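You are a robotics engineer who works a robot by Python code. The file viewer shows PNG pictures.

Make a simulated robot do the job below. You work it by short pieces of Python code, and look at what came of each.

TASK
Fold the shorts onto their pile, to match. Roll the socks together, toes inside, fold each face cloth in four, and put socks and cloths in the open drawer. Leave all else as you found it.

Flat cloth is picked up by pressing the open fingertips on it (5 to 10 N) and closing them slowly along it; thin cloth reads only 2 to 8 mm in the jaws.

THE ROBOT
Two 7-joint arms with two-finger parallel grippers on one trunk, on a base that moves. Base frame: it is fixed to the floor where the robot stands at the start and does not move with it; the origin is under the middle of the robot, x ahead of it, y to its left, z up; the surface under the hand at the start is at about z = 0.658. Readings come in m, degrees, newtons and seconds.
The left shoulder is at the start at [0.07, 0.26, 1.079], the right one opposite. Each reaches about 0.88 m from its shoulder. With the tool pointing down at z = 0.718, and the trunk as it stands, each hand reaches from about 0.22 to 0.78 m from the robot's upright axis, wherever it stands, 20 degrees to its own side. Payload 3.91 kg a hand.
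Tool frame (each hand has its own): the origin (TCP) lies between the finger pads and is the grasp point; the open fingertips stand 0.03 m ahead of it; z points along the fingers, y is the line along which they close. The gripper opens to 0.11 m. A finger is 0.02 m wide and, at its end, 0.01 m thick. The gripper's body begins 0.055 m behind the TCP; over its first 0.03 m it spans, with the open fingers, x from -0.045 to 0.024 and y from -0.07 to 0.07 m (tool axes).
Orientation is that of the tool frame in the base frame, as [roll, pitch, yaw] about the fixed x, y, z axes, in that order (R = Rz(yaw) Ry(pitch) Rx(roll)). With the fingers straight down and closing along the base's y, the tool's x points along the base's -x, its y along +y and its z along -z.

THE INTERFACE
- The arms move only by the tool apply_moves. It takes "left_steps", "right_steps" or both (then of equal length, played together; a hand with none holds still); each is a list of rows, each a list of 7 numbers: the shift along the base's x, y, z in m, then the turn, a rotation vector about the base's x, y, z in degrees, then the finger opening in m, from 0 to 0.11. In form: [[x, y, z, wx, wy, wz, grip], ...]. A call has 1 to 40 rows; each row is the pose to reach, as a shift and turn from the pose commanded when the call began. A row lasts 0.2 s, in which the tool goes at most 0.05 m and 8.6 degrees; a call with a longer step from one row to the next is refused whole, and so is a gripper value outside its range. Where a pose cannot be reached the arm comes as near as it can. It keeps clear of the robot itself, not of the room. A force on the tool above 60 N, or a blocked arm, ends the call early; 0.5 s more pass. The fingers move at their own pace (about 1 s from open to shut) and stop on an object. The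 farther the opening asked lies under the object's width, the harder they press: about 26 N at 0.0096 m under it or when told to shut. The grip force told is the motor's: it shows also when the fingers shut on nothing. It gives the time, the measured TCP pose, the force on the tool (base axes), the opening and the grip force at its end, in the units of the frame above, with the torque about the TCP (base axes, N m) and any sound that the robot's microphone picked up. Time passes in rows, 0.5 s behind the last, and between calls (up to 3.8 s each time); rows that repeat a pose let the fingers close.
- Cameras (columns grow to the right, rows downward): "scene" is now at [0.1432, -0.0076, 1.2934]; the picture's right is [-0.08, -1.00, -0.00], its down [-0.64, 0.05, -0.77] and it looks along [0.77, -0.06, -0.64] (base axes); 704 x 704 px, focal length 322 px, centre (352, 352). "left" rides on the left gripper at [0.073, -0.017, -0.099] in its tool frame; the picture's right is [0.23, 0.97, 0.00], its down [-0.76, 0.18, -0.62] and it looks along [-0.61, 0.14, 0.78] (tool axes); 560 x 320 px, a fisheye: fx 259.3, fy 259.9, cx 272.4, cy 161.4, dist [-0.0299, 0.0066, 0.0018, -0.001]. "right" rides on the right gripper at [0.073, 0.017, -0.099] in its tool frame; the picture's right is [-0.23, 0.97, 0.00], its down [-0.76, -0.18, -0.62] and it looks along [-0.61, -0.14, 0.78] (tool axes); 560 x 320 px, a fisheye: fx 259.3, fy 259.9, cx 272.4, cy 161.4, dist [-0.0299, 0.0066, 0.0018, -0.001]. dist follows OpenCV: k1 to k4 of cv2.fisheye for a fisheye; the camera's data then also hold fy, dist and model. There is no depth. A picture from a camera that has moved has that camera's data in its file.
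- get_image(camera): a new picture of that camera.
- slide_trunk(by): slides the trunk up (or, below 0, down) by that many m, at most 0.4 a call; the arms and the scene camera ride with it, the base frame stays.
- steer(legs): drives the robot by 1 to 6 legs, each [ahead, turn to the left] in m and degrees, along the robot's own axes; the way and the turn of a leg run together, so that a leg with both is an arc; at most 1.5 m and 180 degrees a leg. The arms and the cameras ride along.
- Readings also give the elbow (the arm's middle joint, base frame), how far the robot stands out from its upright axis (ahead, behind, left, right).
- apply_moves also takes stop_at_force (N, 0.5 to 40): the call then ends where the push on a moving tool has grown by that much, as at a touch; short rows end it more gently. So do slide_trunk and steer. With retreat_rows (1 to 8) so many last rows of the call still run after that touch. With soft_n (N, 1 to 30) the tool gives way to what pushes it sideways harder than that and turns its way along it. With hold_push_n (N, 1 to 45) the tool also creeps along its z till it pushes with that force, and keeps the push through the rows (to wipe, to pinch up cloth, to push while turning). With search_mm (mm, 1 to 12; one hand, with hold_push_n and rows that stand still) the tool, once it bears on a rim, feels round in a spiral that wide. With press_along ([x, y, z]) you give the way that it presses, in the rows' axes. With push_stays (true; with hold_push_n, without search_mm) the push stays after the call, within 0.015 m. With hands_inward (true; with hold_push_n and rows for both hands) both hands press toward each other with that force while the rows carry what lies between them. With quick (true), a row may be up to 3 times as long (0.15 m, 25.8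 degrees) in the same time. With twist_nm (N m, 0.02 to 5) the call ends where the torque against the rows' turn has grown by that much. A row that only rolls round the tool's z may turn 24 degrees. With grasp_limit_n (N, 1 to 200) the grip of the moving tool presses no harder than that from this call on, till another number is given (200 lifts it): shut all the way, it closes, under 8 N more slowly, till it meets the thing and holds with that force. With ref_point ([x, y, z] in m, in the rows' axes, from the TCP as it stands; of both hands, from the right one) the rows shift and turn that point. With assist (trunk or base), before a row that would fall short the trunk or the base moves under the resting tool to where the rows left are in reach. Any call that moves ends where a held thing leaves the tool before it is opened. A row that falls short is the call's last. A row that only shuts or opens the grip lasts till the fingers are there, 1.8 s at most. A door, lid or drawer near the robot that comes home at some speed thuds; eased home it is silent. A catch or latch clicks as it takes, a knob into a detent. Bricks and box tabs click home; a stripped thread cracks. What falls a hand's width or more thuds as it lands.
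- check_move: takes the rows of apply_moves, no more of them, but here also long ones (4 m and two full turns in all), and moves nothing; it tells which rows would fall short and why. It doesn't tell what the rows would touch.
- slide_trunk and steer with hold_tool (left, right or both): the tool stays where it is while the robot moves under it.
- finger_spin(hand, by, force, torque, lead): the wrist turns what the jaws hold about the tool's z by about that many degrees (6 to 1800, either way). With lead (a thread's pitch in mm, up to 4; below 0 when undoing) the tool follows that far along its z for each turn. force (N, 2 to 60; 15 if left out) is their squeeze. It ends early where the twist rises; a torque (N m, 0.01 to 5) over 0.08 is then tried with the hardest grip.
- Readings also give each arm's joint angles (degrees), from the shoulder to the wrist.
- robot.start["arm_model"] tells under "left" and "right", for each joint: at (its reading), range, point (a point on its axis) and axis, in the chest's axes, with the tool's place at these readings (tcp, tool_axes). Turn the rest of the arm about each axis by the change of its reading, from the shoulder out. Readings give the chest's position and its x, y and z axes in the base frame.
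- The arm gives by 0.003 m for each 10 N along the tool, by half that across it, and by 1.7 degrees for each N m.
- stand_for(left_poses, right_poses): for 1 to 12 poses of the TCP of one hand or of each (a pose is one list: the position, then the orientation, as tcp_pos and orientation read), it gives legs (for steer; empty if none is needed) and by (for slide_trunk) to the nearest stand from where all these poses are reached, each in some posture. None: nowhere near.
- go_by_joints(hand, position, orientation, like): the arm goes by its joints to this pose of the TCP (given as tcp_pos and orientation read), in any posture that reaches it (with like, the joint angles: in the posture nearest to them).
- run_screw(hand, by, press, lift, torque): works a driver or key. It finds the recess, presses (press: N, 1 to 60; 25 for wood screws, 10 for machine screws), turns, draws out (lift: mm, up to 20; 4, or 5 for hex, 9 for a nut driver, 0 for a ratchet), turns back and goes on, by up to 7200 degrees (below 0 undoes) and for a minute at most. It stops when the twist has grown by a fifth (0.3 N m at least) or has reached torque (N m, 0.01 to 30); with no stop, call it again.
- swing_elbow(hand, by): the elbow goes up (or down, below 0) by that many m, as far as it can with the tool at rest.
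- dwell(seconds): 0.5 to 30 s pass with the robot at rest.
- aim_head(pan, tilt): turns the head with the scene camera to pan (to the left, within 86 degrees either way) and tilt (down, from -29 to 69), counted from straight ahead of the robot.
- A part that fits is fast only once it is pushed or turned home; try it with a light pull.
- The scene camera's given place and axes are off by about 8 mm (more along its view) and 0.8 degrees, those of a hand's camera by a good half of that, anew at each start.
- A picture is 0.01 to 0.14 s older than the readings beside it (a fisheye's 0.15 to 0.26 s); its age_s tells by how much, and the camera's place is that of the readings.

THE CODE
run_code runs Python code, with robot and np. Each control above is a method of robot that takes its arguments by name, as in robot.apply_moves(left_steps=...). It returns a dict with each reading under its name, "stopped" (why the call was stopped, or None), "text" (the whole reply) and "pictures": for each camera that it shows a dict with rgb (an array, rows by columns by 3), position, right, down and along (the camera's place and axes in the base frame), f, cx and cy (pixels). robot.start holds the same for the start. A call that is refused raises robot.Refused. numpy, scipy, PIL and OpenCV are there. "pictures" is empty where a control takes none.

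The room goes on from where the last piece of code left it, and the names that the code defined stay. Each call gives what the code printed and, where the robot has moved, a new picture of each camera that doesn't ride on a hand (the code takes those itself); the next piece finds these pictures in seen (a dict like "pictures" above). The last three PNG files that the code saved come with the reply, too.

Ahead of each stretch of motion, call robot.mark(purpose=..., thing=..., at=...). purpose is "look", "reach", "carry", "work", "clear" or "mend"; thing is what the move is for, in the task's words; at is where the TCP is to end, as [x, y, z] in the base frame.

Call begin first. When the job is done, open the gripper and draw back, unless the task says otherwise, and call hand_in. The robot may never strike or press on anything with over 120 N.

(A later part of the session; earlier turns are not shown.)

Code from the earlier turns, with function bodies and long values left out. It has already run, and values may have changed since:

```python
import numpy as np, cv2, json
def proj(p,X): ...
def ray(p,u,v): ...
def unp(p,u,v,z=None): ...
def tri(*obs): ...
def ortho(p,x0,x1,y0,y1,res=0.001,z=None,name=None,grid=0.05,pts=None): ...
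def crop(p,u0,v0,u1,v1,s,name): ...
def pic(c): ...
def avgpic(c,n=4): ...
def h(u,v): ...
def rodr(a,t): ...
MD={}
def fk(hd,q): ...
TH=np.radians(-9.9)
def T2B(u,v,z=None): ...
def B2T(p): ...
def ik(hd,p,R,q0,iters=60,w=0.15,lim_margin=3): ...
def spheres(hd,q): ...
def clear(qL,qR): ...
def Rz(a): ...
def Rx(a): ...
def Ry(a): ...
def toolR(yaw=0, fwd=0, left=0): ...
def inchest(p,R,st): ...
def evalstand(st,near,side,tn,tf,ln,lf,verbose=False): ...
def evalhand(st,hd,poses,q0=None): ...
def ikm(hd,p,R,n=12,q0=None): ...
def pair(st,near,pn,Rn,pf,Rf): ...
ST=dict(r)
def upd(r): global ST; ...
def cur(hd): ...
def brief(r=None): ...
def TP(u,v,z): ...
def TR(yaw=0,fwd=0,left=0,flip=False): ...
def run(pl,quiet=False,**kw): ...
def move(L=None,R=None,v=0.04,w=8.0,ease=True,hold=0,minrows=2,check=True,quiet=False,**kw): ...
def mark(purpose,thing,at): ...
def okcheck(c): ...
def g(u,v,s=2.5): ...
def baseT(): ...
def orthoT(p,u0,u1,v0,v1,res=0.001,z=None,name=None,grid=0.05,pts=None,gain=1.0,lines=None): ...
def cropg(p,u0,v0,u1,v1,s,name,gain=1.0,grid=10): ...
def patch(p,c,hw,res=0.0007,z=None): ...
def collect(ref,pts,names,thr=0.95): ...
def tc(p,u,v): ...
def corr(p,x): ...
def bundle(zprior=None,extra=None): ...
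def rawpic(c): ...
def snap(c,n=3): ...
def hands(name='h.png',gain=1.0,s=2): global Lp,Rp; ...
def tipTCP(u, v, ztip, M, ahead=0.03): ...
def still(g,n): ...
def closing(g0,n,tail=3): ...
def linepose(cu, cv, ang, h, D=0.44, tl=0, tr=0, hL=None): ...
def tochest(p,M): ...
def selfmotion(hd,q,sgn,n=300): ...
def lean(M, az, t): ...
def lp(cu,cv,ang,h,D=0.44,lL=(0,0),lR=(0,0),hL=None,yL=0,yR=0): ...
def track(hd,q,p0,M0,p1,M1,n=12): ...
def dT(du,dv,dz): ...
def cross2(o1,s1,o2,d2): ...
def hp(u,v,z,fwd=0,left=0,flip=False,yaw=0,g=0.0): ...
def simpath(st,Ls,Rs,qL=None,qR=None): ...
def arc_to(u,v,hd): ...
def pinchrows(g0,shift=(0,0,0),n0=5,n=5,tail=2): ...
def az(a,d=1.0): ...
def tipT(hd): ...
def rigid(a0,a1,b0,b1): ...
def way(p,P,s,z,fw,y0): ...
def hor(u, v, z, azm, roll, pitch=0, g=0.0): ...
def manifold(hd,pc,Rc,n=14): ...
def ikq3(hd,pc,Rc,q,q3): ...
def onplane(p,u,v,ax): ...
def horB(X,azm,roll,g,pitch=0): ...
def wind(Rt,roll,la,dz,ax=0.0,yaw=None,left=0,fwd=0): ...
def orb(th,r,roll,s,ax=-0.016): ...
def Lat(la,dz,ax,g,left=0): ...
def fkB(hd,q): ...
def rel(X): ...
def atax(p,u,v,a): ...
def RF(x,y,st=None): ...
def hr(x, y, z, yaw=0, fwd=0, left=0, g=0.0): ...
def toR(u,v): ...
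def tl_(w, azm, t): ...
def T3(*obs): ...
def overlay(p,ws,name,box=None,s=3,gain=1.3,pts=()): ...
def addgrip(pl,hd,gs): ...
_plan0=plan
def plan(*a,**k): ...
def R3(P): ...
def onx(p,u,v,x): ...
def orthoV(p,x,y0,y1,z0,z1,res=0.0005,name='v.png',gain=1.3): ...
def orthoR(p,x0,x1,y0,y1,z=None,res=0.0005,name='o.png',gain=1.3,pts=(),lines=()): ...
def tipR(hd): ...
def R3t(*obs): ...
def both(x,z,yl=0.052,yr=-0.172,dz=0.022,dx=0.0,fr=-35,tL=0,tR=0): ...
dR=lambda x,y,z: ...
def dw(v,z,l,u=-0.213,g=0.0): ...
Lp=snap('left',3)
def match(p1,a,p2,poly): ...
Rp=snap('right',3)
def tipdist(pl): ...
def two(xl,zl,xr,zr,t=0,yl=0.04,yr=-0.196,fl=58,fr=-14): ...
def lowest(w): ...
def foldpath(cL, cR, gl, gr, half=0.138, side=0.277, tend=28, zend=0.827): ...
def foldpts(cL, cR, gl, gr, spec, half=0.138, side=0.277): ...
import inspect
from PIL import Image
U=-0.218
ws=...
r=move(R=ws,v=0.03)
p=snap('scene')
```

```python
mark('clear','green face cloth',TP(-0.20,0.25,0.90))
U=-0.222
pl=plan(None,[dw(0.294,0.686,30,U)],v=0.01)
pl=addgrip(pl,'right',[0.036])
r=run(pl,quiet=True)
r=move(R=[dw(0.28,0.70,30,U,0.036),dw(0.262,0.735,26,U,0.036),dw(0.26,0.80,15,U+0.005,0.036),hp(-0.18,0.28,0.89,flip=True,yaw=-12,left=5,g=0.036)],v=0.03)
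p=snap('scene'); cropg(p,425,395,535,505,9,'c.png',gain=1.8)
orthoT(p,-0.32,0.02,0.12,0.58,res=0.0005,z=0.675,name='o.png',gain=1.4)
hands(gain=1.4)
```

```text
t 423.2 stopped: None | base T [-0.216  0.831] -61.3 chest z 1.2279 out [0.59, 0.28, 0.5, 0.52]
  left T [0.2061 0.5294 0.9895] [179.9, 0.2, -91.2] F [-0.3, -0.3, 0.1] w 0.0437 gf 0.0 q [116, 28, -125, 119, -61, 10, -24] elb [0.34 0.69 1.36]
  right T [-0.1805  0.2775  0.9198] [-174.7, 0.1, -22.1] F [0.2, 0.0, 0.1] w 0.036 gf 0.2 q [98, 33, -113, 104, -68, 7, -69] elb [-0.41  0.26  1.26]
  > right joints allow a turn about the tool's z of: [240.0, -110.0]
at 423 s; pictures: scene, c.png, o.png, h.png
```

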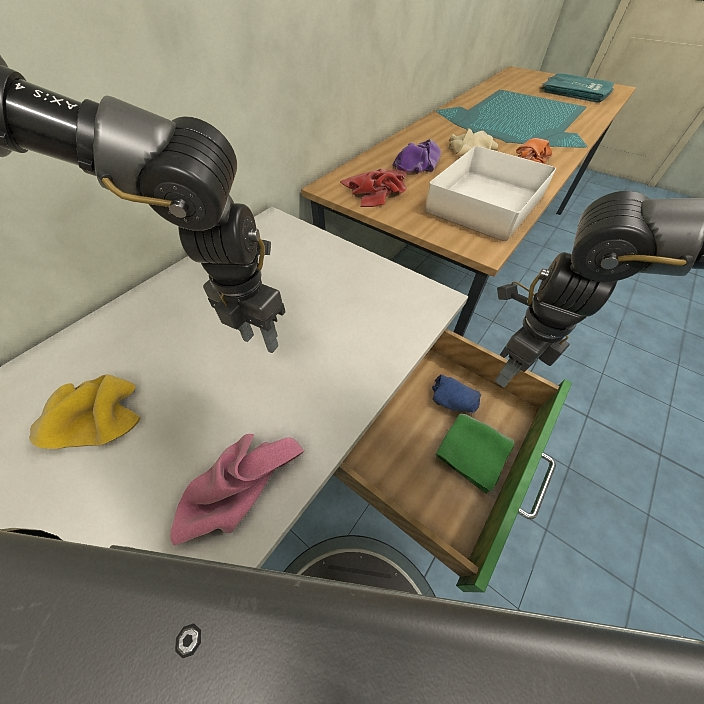

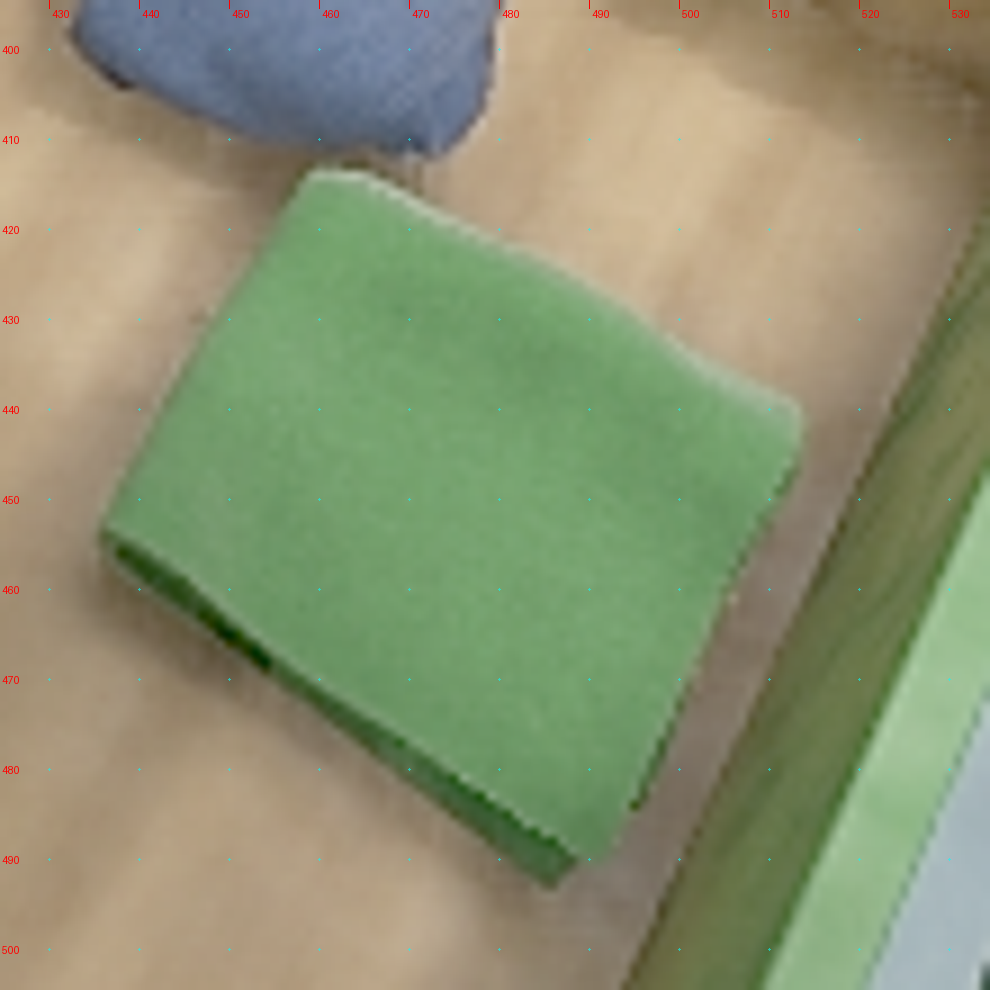

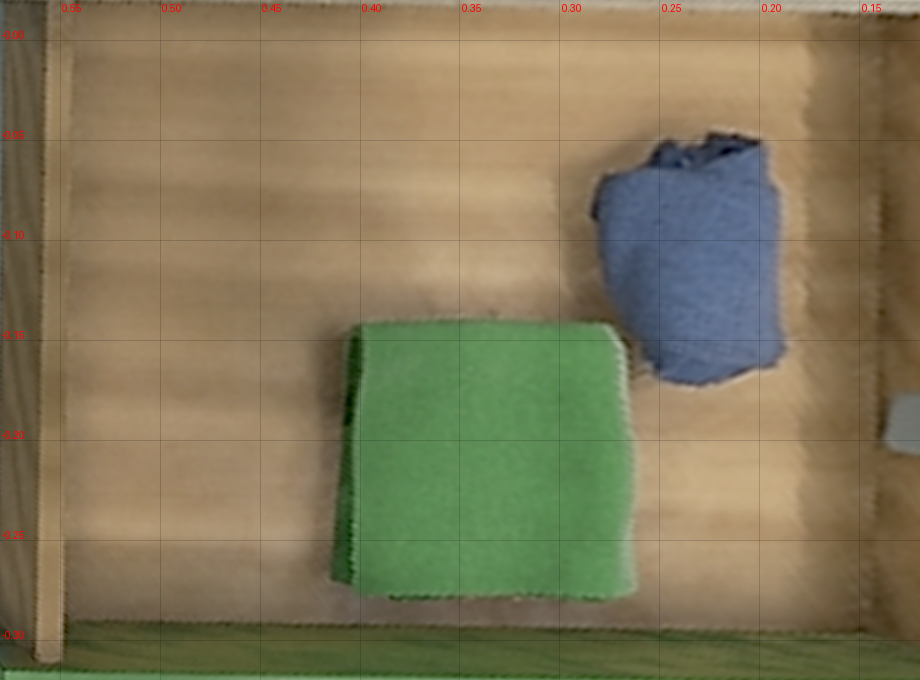

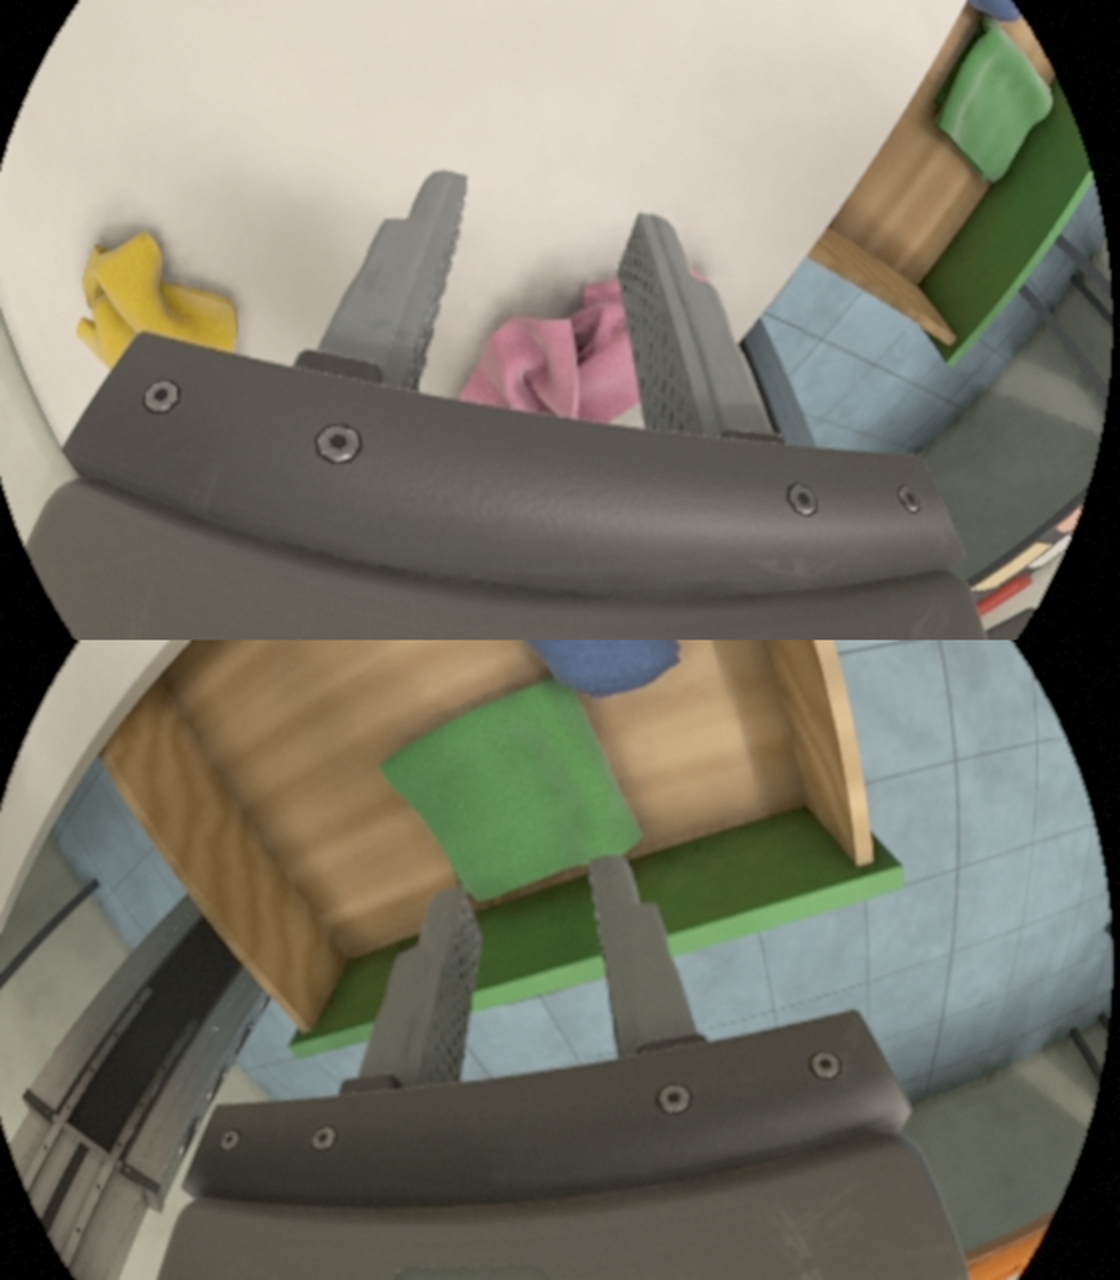

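```python
pD2=snap('scene',6); LD2=Lp
cropg(pD2,160,420,315,555,8,'c.png',gain=1.3)
cropg(pD2,20,360,155,460,9,'c2.png',gain=1.1)
cropg(Lp,20,100,380,220,4,'c3.png',gain=1.0)
```

```text
at 423 s; pictures: c.png, c2.png, c3.png
```

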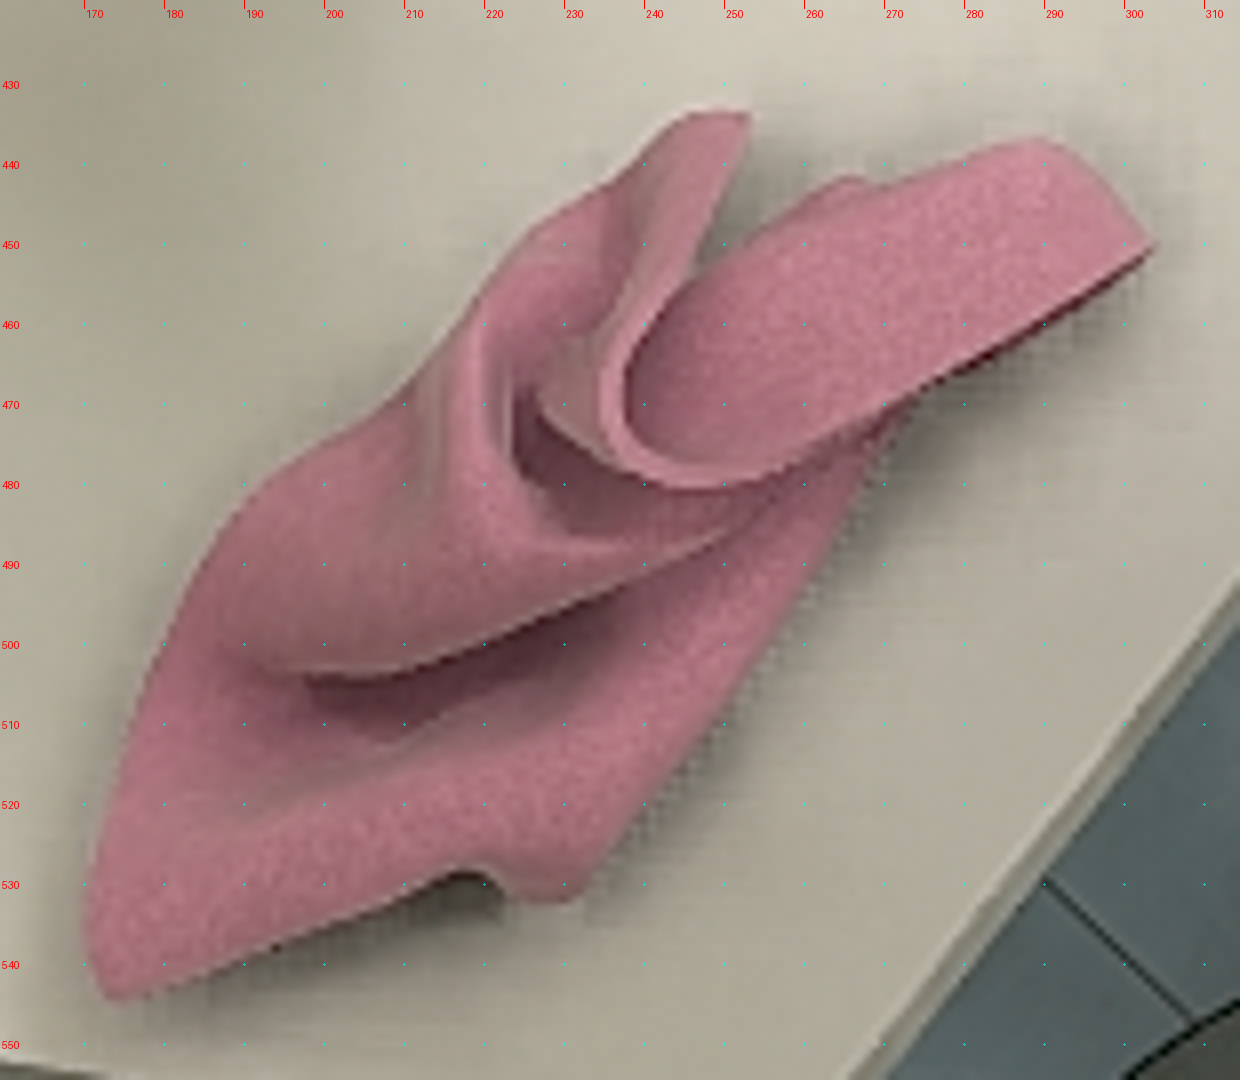

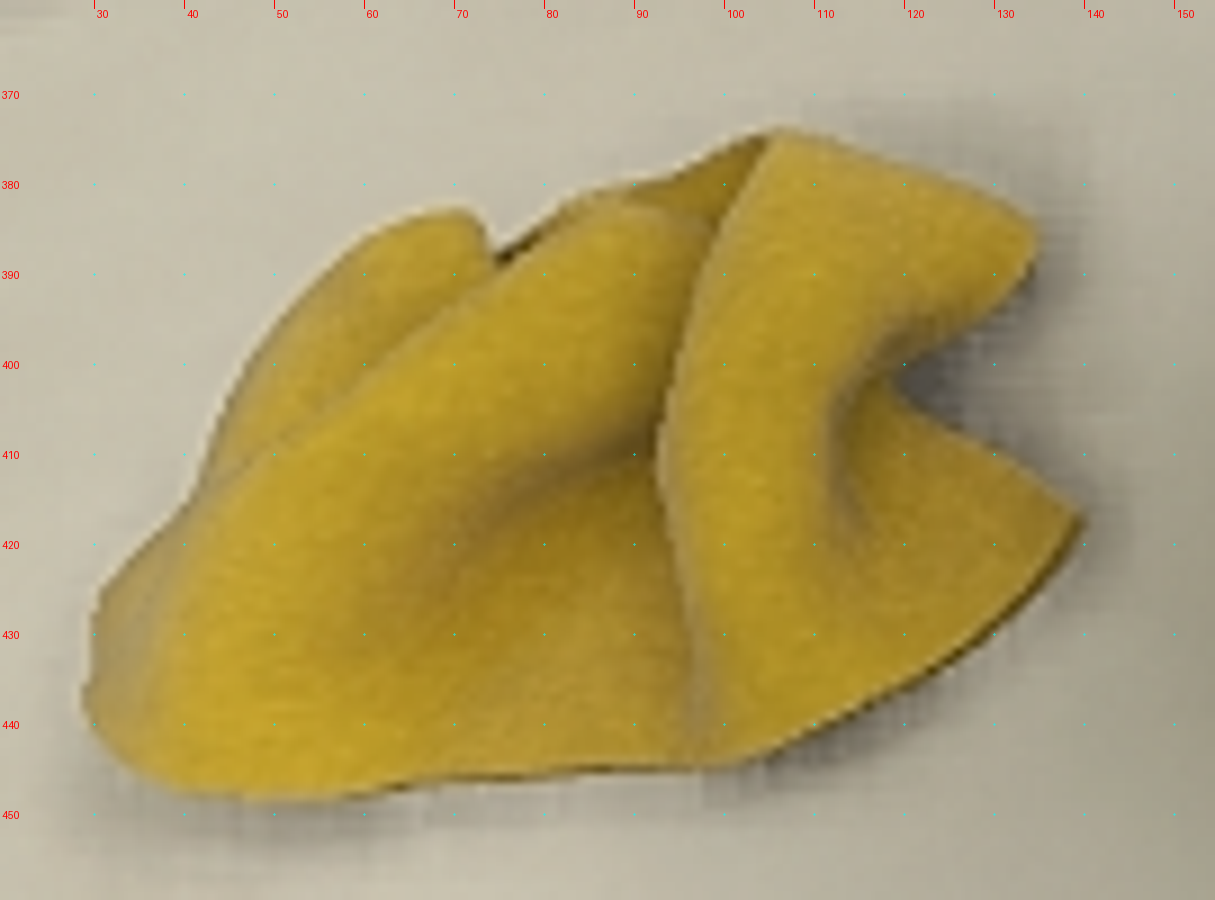

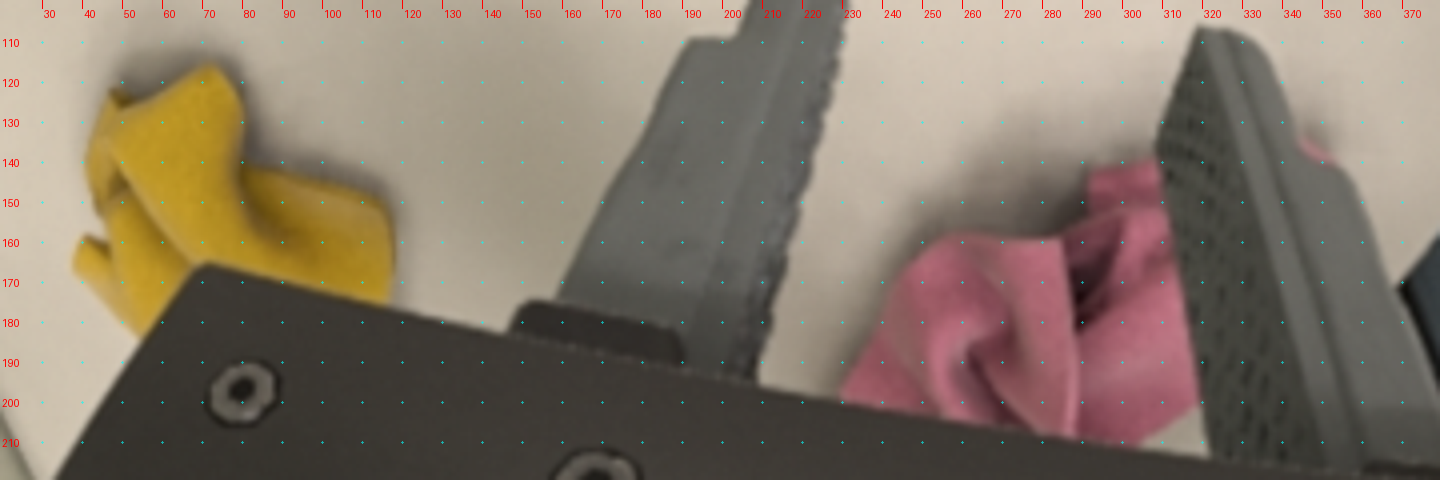

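```python
A=T3((pD2,253.2,433.8),(LD2,284.5,159))
for px in [(304,449.5),(173,544)]:
    for z in (0.803,0.82,0.84): print(px,z,B2T(unp(pD2,*px,z)).round(3),proj(LD2,unp(pD2,*px,z)[None])[0].round(1))
def matchT(p1,a,p2,poly):
    poly=np.array(poly,float); best=None
    for i in range(len(poly)-1):
        for t in np.linspace(0,1,21):
            q=poly[i]*(1-t)+poly[i+1]*t; X,e=tri((p1,*a),(p2,*q))
            if best is None or e[0]<best[0]: best=(e[0],X,q)
    return B2T(best[1]).round(4),round(best[0],4),best[2].round(1)
edge=[(253.2,433.8),(249,445),(245,453),(239,460),(236,468),(238,476),(246,479.5)]
for a in [(286,170),(287,180),(288,190),(288,200)]: print(a,matchT(LD2,a,pD2,edge))
print('yellow'); T3((pD2,140,417),(LD2,116,150)); T3((pD2,135,385),(LD2,73,115)); T3((pD2,106,374),(LD2,47,128))
cropg(LD2,220,120,360,220,8,'c3.png',gain=1.2)
```

```text
[0.1469 0.6404 0.8444] [0.0011 0.0011]
(304, 449.5) 0.803 [0.066 0.599 0.803] [349.6 135.9]
(304, 449.5) 0.82 [0.06  0.603 0.82 ] [354.8 146.4]
(304, 449.5) 0.84 [0.054 0.607 0.84 ] [361.2 159.6]
(173, 544) 0.803 [0.135 0.846 0.803] [244.3 228.5]
(173, 544) 0.82 [0.127 0.842 0.82 ] [248.3 235.9]
(173, 544) 0.84 [0.118 0.838 0.84 ] [253.2 245.1]
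(286, 170) (array([0.1407, 0.6481, 0.8527]), 0.0001, array([251.9, 437.2]))
(287, 180) (array([0.1335, 0.6615, 0.854 ]), 0.0001, array([249., 445.]))
(288, 190) (array([0.1273, 0.6731, 0.8583]), 0.0001, array([245.8, 451.4]))
(288, 200) (array([0.1228, 0.6836, 0.8648]), 0.0, array([242. , 456.5]))
yellow
[0.3808 0.7484 0.8054] [0.0006 0.0006]
[0.4679 0.7118 0.7995] [0.002 0.002]
[0.5132 0.7335 0.8273] [0.0004 0.0004]
at 423 s; pictures: c3.png
```

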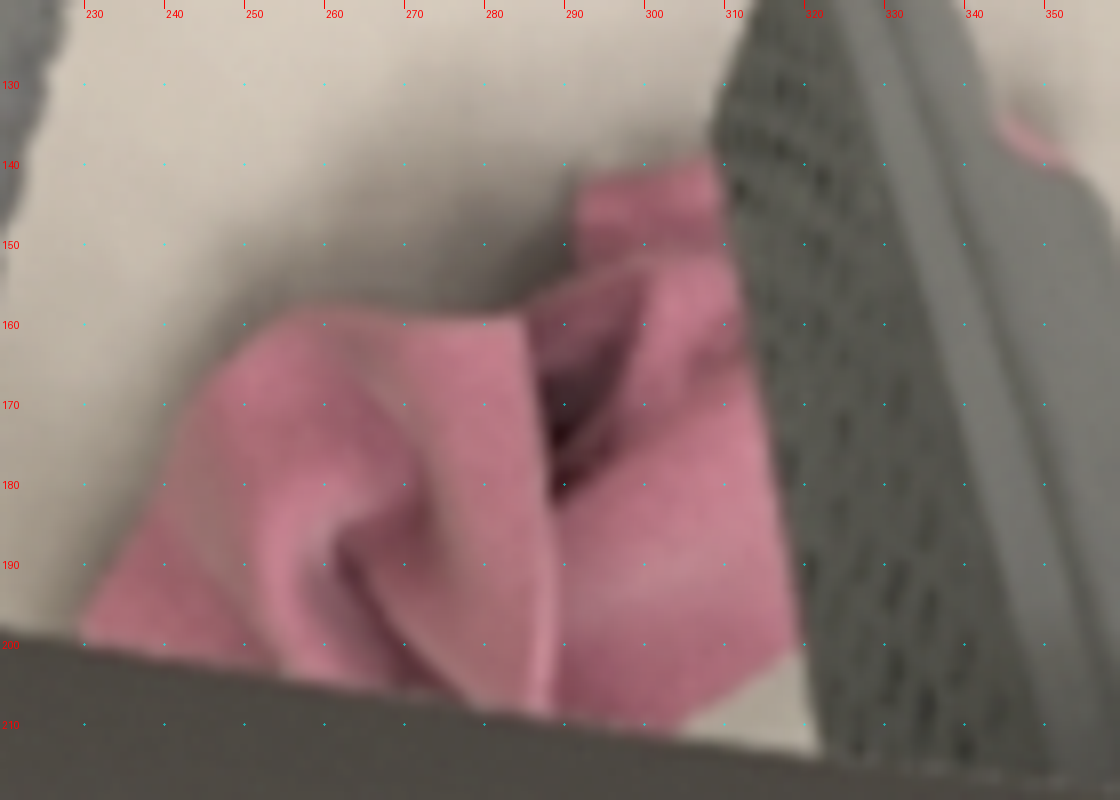

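```python
sil=[(253.2,433.8),(246,433.8),(241,438),(236,442),(226,447.5),(219,456),(210,467),(203,473),(192,479)]
for a in [(279,159.3),(274,159.3),(268,158.5),(262,157.8),(256,158.5),(250,162.5),(245,168),(240,177),(235,190)]: print(a,matchT(LD2,a,pD2,sil))
print('ridge',matchT(LD2,(262,187),pD2,[(226,466),(222,468),(228,463)]))
print('inner corner',T3((pD2,266,441.5),(LD2,300,151.5)))
print(B2T(np.array(pD2['position'])),B2T(np.array(LD2['position'])))
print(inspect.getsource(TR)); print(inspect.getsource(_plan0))
print(ST['chest position'],MD['right']['pt'][:2])
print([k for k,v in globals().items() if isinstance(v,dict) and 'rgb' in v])
```

```text
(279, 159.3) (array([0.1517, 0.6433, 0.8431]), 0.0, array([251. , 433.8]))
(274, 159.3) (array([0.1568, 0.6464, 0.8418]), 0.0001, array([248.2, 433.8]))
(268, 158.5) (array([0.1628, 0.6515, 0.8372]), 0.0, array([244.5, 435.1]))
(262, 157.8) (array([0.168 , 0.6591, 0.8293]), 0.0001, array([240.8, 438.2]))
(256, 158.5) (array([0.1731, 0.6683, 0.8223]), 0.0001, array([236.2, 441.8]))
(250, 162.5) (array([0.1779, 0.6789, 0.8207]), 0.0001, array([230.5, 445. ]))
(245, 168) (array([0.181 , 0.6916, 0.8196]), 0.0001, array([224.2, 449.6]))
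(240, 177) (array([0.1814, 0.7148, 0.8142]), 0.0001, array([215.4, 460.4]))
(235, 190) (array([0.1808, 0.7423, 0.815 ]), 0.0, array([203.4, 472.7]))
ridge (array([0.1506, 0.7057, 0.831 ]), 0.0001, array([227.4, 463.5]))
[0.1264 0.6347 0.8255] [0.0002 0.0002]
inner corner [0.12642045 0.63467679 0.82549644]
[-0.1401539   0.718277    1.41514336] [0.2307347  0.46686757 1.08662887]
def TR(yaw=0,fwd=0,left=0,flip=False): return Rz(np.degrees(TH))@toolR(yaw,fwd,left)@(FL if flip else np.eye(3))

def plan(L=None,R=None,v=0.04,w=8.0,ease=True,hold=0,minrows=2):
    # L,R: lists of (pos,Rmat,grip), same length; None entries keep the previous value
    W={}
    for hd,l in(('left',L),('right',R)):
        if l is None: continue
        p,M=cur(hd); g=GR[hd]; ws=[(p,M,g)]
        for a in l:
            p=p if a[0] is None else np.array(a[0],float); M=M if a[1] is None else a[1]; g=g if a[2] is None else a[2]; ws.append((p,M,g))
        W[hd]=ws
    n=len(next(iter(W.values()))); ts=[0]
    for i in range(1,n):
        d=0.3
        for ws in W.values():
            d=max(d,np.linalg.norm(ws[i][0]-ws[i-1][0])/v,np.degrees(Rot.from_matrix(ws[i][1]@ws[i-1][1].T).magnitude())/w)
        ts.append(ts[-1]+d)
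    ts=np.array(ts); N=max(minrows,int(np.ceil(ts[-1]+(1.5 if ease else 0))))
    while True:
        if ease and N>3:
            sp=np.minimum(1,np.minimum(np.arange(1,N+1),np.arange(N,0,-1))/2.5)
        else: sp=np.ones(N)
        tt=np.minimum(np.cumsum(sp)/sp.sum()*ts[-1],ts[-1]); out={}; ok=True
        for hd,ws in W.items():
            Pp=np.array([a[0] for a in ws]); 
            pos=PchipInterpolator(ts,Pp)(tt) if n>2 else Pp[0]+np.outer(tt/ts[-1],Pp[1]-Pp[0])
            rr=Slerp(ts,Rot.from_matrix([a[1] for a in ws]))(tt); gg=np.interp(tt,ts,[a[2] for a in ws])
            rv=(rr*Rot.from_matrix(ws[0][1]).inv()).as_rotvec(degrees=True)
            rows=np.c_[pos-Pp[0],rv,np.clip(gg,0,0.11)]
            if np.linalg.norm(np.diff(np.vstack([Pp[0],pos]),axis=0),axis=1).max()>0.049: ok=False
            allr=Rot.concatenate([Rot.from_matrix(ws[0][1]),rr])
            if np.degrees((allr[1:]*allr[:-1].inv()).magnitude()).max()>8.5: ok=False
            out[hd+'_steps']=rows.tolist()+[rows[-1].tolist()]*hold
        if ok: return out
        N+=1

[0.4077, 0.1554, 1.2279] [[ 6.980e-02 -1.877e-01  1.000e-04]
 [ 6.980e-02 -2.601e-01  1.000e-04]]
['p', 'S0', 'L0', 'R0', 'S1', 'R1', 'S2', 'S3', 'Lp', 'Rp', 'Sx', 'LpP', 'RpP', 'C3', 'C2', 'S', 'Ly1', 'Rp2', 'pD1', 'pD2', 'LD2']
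at 423 s; pictures: none, as the robot has not moved
```

```python
RT=Rz(np.degrees(TH))
def un(v): v=np.array(v,float); return v/np.linalg.norm(v)
def pz(tip,zd,xd,g=0.0):
    z=un(zd); x=un(np.array(xd,float)-np.dot(xd,z)*z); M=RT@np.c_[x,np.cross(z,x),z]
    return (TP(*tip)-M[:,2]*0.03,M,g)
def azel(az,lean_): a,l=np.radians([az,lean_]); return np.array([np.sin(l)*np.cos(a),np.sin(l)*np.sin(a),-np.cos(l)])
A=np.array([0.147,0.640,0.8455]); e1=un([-0.48,0.82,0.31]); zd=azel(32,54)
G=A+e1*0.02+zd*0.02
print(G)
pre=pz(G-zd*0.045,zd,-e1,0.028); grip=pz(G,zd,-e1,0.028)
mid=pz((-0.03,0.49,0.93),azel(45,32),azel(-45,90),0.03)
st=(*baseT(),ST['chest position'][2])
qL=np.array(ST['left_joint angles']); qR=np.array(ST['right_joint angles'])
simpath(st,[cur('left')]*3,[mid,pre,grip],qL,qR)
print(lowest(grip),B2T(grip[0]+grip[1]@np.array([0,0.07,-0.055])),B2T(grip[0]+grip[1]@np.array([0,-0.07,-0.055])))
print(robot.check_move(**plan(None,[mid,pre,grip]))['text'])
overlay(pD2,[grip,pre],'c.png',box=(200,400,340,520),s=8)
overlay(LD2,[grip,pre],'c2.png',box=(220,110,360,220),s=8)
```

```text
[0.15111642 0.6649833  0.83994771]
 l [116, 29, -125, 118, -61, 10, -25] e0.000/0 d0.403 elb[0.34 0.69 1.36] r [87, 24, -96, 120, -54, 0, -12] e0.000/0 d0.398 elb[-0.35  0.27  1.2 ] [0.143 0.214]
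 l [116, 29, -125, 118, -61, 10, -25] e0.000/0 d0.403 elb[0.34 0.69 1.36] r [60, 5, -95, 108, -30, -26, -5] e0.000/0 d0.455 elb[-0.26  0.36  1.04] [0.083 0.138]
 l [116, 29, -125, 118, -61, 10, -25] e0.000/0 d0.403 elb[0.34 0.69 1.36] r [57, 0, -97, 99, -28, -25, -9] e0.000/0 d0.492 elb[-0.23  0.38  1.02] [0.085 0.136]
(array([0.333, 0.131, 0.83 ]), np.float64(0.845)) [0.04917091 0.62361488 0.83539072] [0.13642743 0.63347039 0.94442819]
every row is in reach
at 423 s; pictures: scene, c.png, c2.png
```

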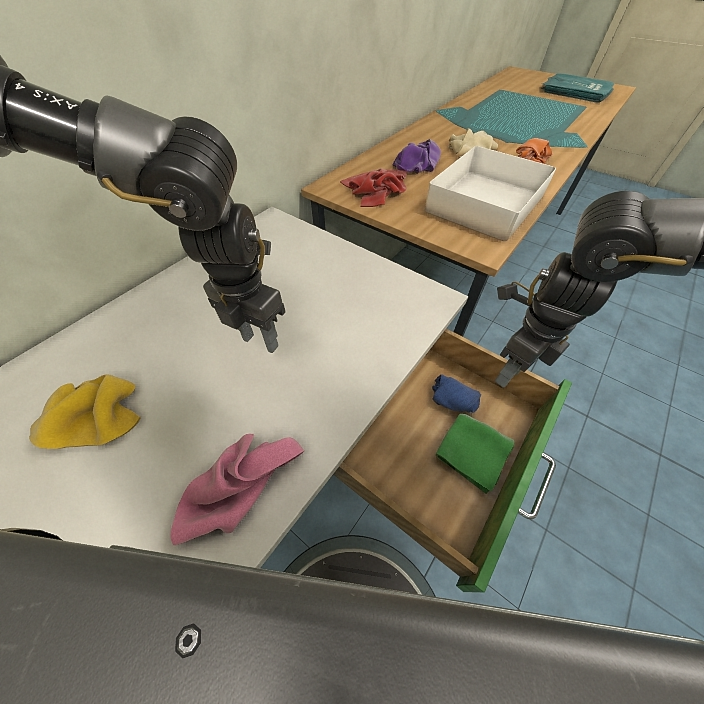

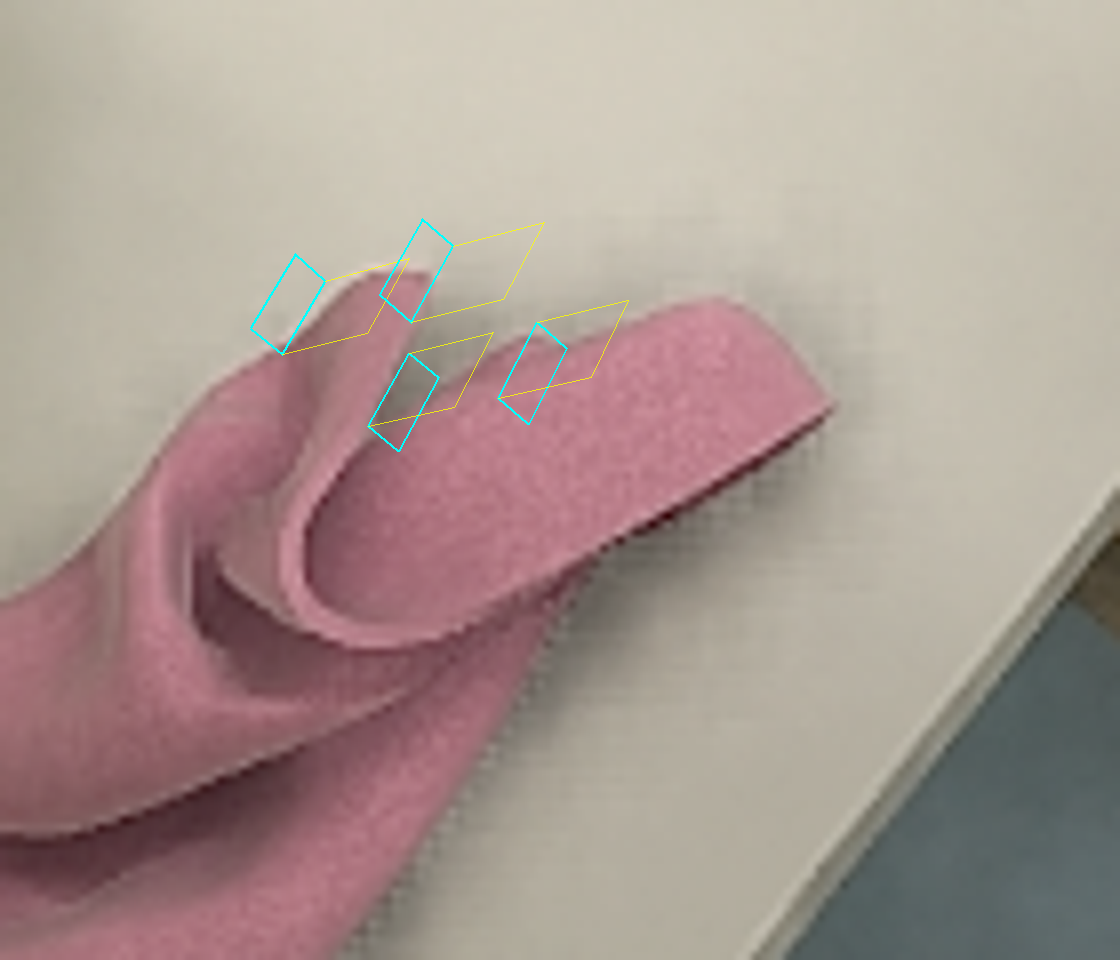

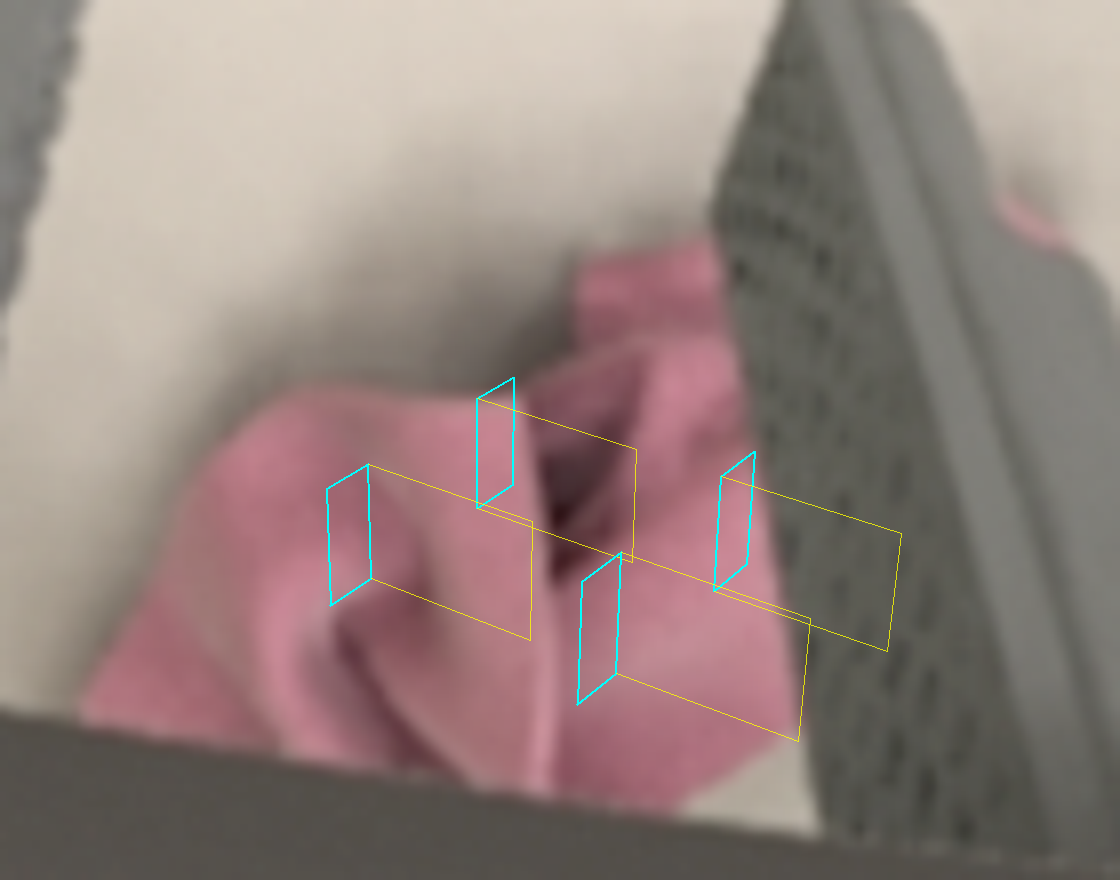

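```python
zd=azel(32,50)
n_=un(np.cross(zd,e1)); n_=n_*np.sign(n_[2])
G=A+e1*0.02+zd*0.02+n_*0.003
pre=pz(G-zd*0.05,zd,-e1,0.025); grip=pz(G,zd,-e1,0.025)
mid=pz((-0.03,0.49,0.935),azel(45,32),azel(-45,90),0.03)
mark('reach','pink face cloth',grip[0])
r=move(R=[mid,pre],grasp_limit_n=200)
hands(gain=1.2); p=snap('scene')
overlay(Rp,[grip],'c.png',box=(150,20,420,220),s=5)
overlay(Lp,[grip],'c2.png',box=(220,110,360,220),s=8)
```

```text
t 426.4 stopped: None | base T [-0.216  0.831] -61.3 chest z 1.2275 out [0.56, 0.28, 0.5, 0.32]
  left T [0.2063 0.5296 0.9896] [179.9, 0.2, -91.2] F [-0.3, -0.3, 0.1] w 0.0437 gf 0.1 q [116, 28, -125, 119, -61, 10, -24] elb [0.34 0.69 1.36]
  right T [0.101  0.6325 0.8928] [-131.3, 11.7, -77.6] F [0.3, 0.2, 0.1] w 0.0269 gf 0.1 q [65, 3, -97, 109, -35, -27, 3] elb [-0.23  0.35  1.06]
  > right joints allow a turn about the tool's z of: [190.0, -200.0]
at 426 s; pictures: scene, h.png, c.png, c2.png
```

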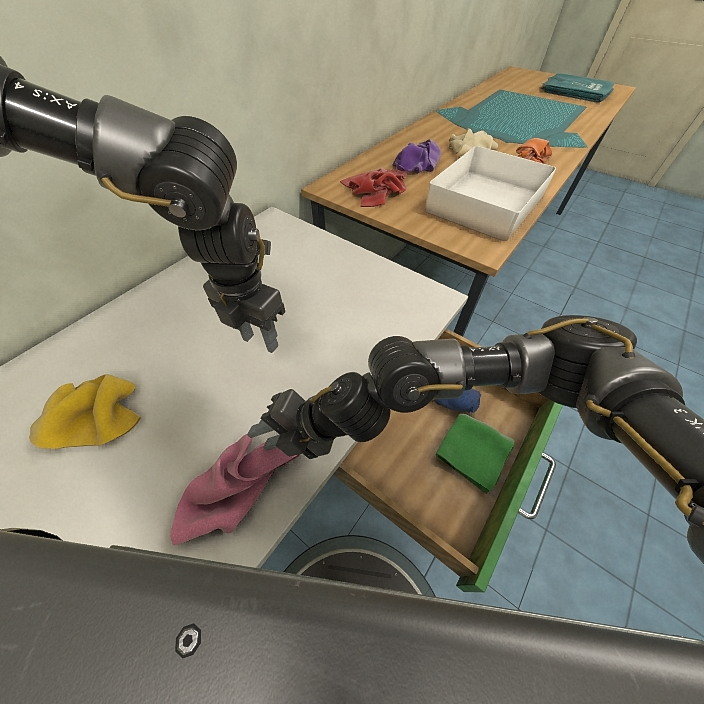

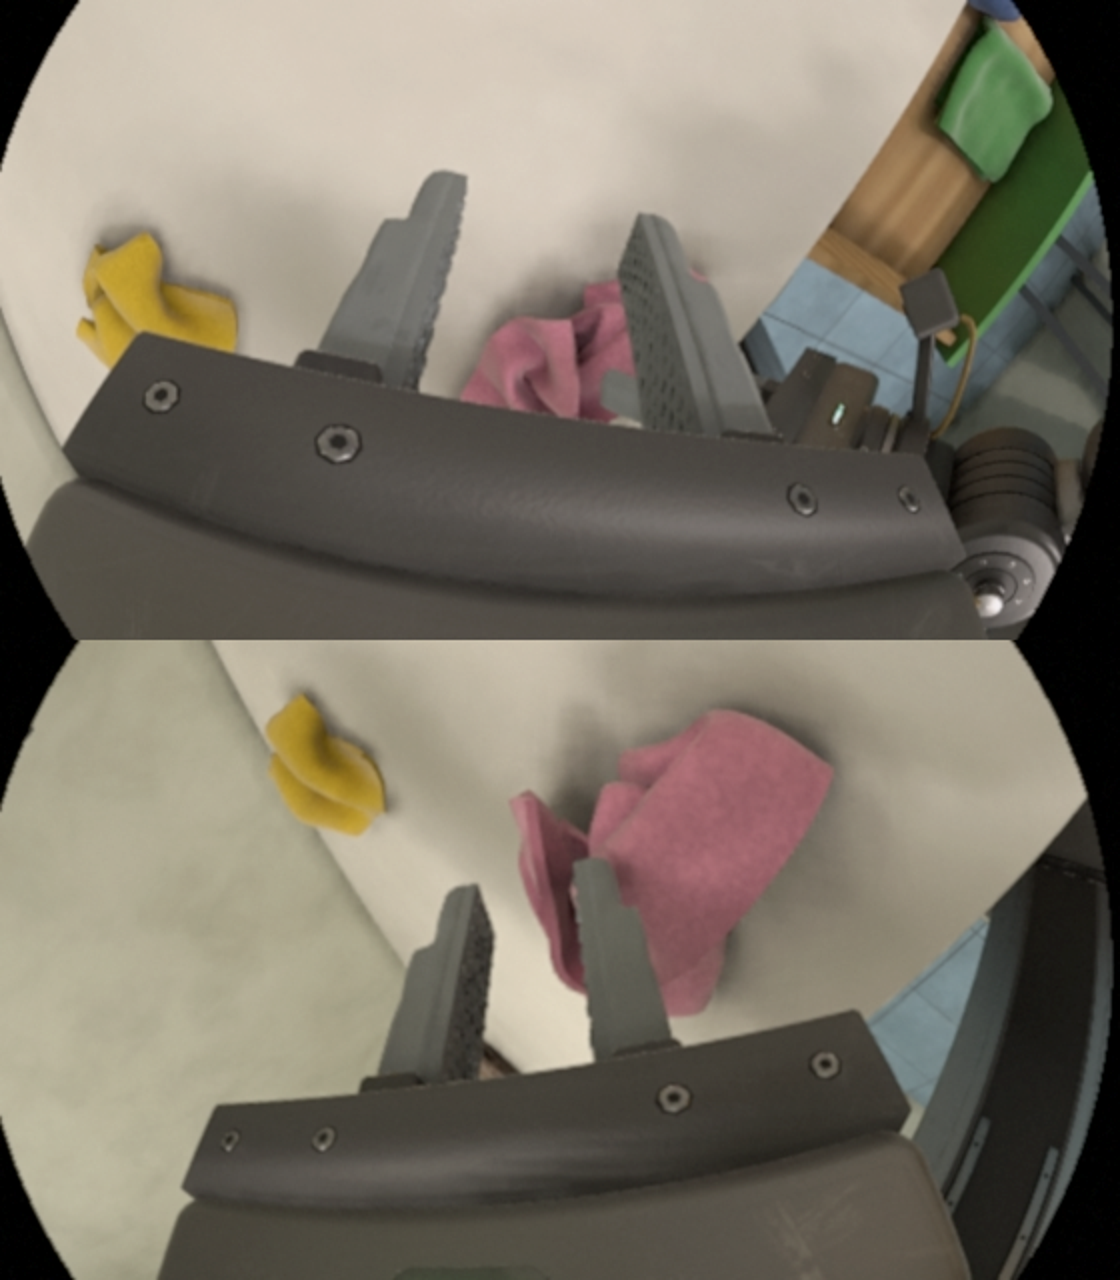

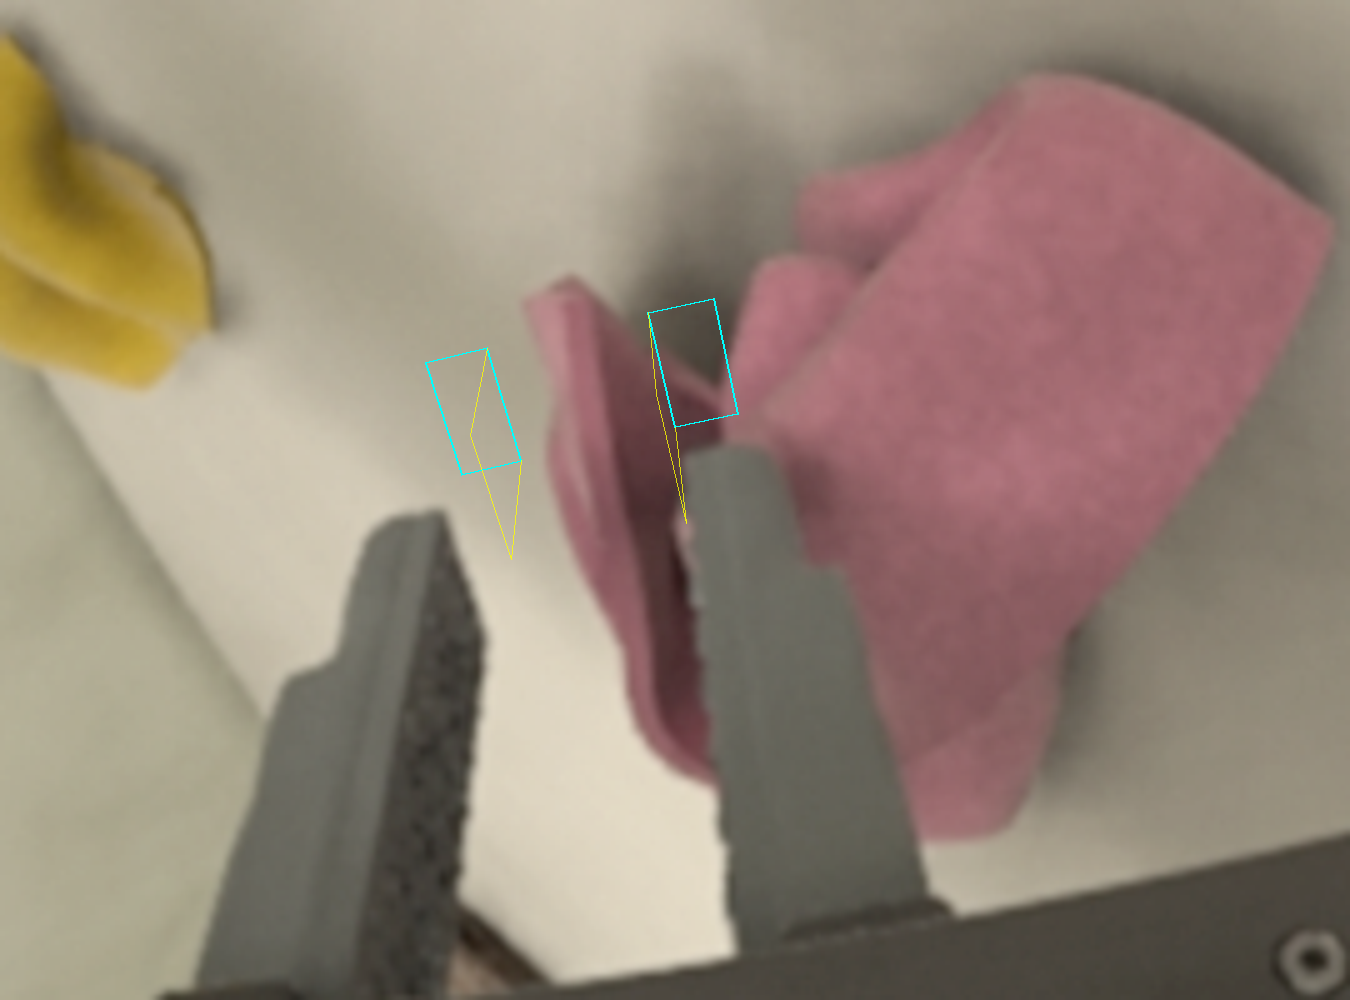

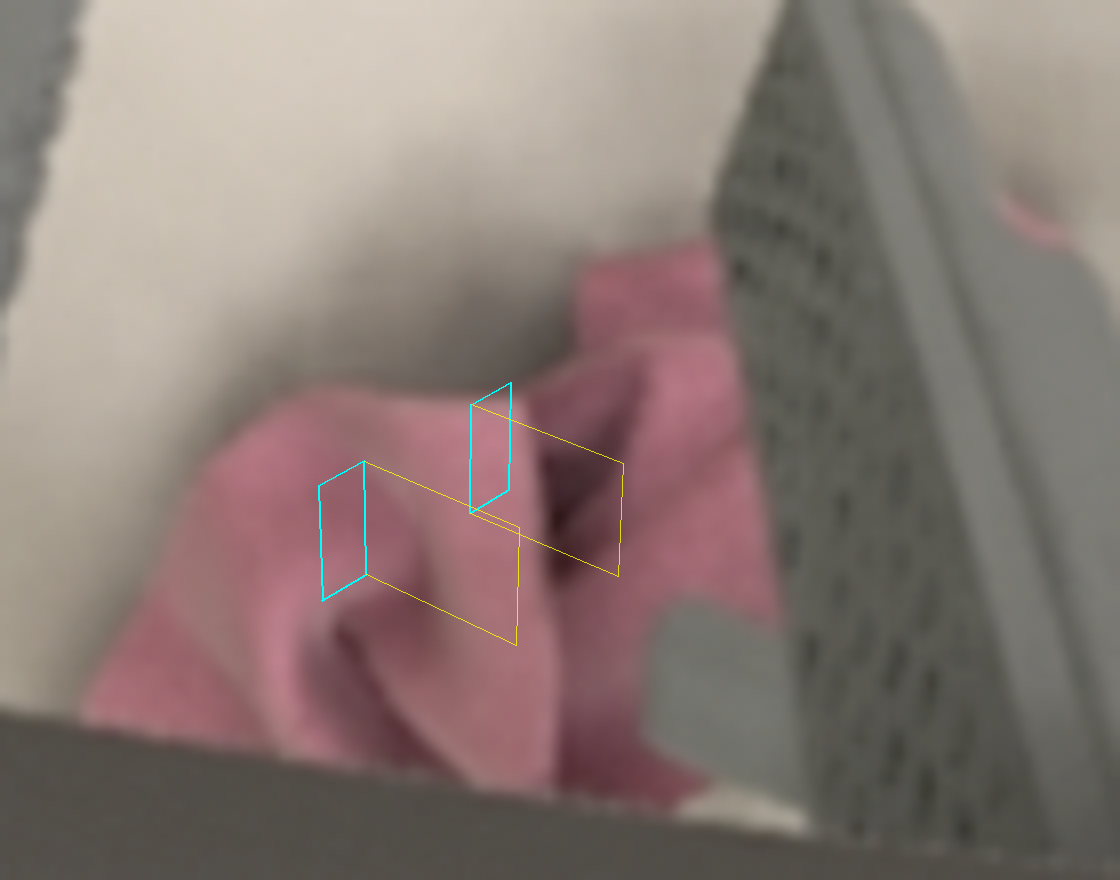

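```python
A2=T3((pD2,253.2,433.8),(LD2,284.5,159),(Rp,256,80))
T3((pD2,304,449.5),(Rp,416,64))
G=A2+e1*0.02+zd*0.023+n_*0.002
grip=pz(G,zd,-e1,0.025)
pl=plan(None,[grip],v=0.015); pl=addgrip(pl,'right',[0.0])
r=run(pl)
hands(gain=1.2); p=snap('scene')
```

```text
[0.148  0.6392 0.8474] [0.0027 0.0018 0.0029]
[0.064  0.6004 0.8083] [0.0003 0.0003]
t 428.5 stopped: None | base T [-0.216  0.831] -61.3 chest z 1.2275 out [0.56, 0.28, 0.5, 0.32]
  left T [0.2061 0.5295 0.9896] [179.9, 0.2, -91.2] F [-0.4, -0.4, 0.1] w 0.0437 gf 0.0 q [116, 28, -125, 119, -61, 10, -24] elb [0.34 0.69 1.36]
  right T [0.1346 0.6529 0.8592] [-130.7, 11.4, -77.8] F [0.1, -0.1, 0.5] w 0.0 gf 20.7 q [61, -2, -99, 100, -30, -26, -4] elb [-0.21  0.38  1.04]
  > right joints allow a turn about the tool's z of: [200.0, -200.0]
at 429 s; pictures: scene, h.png
```

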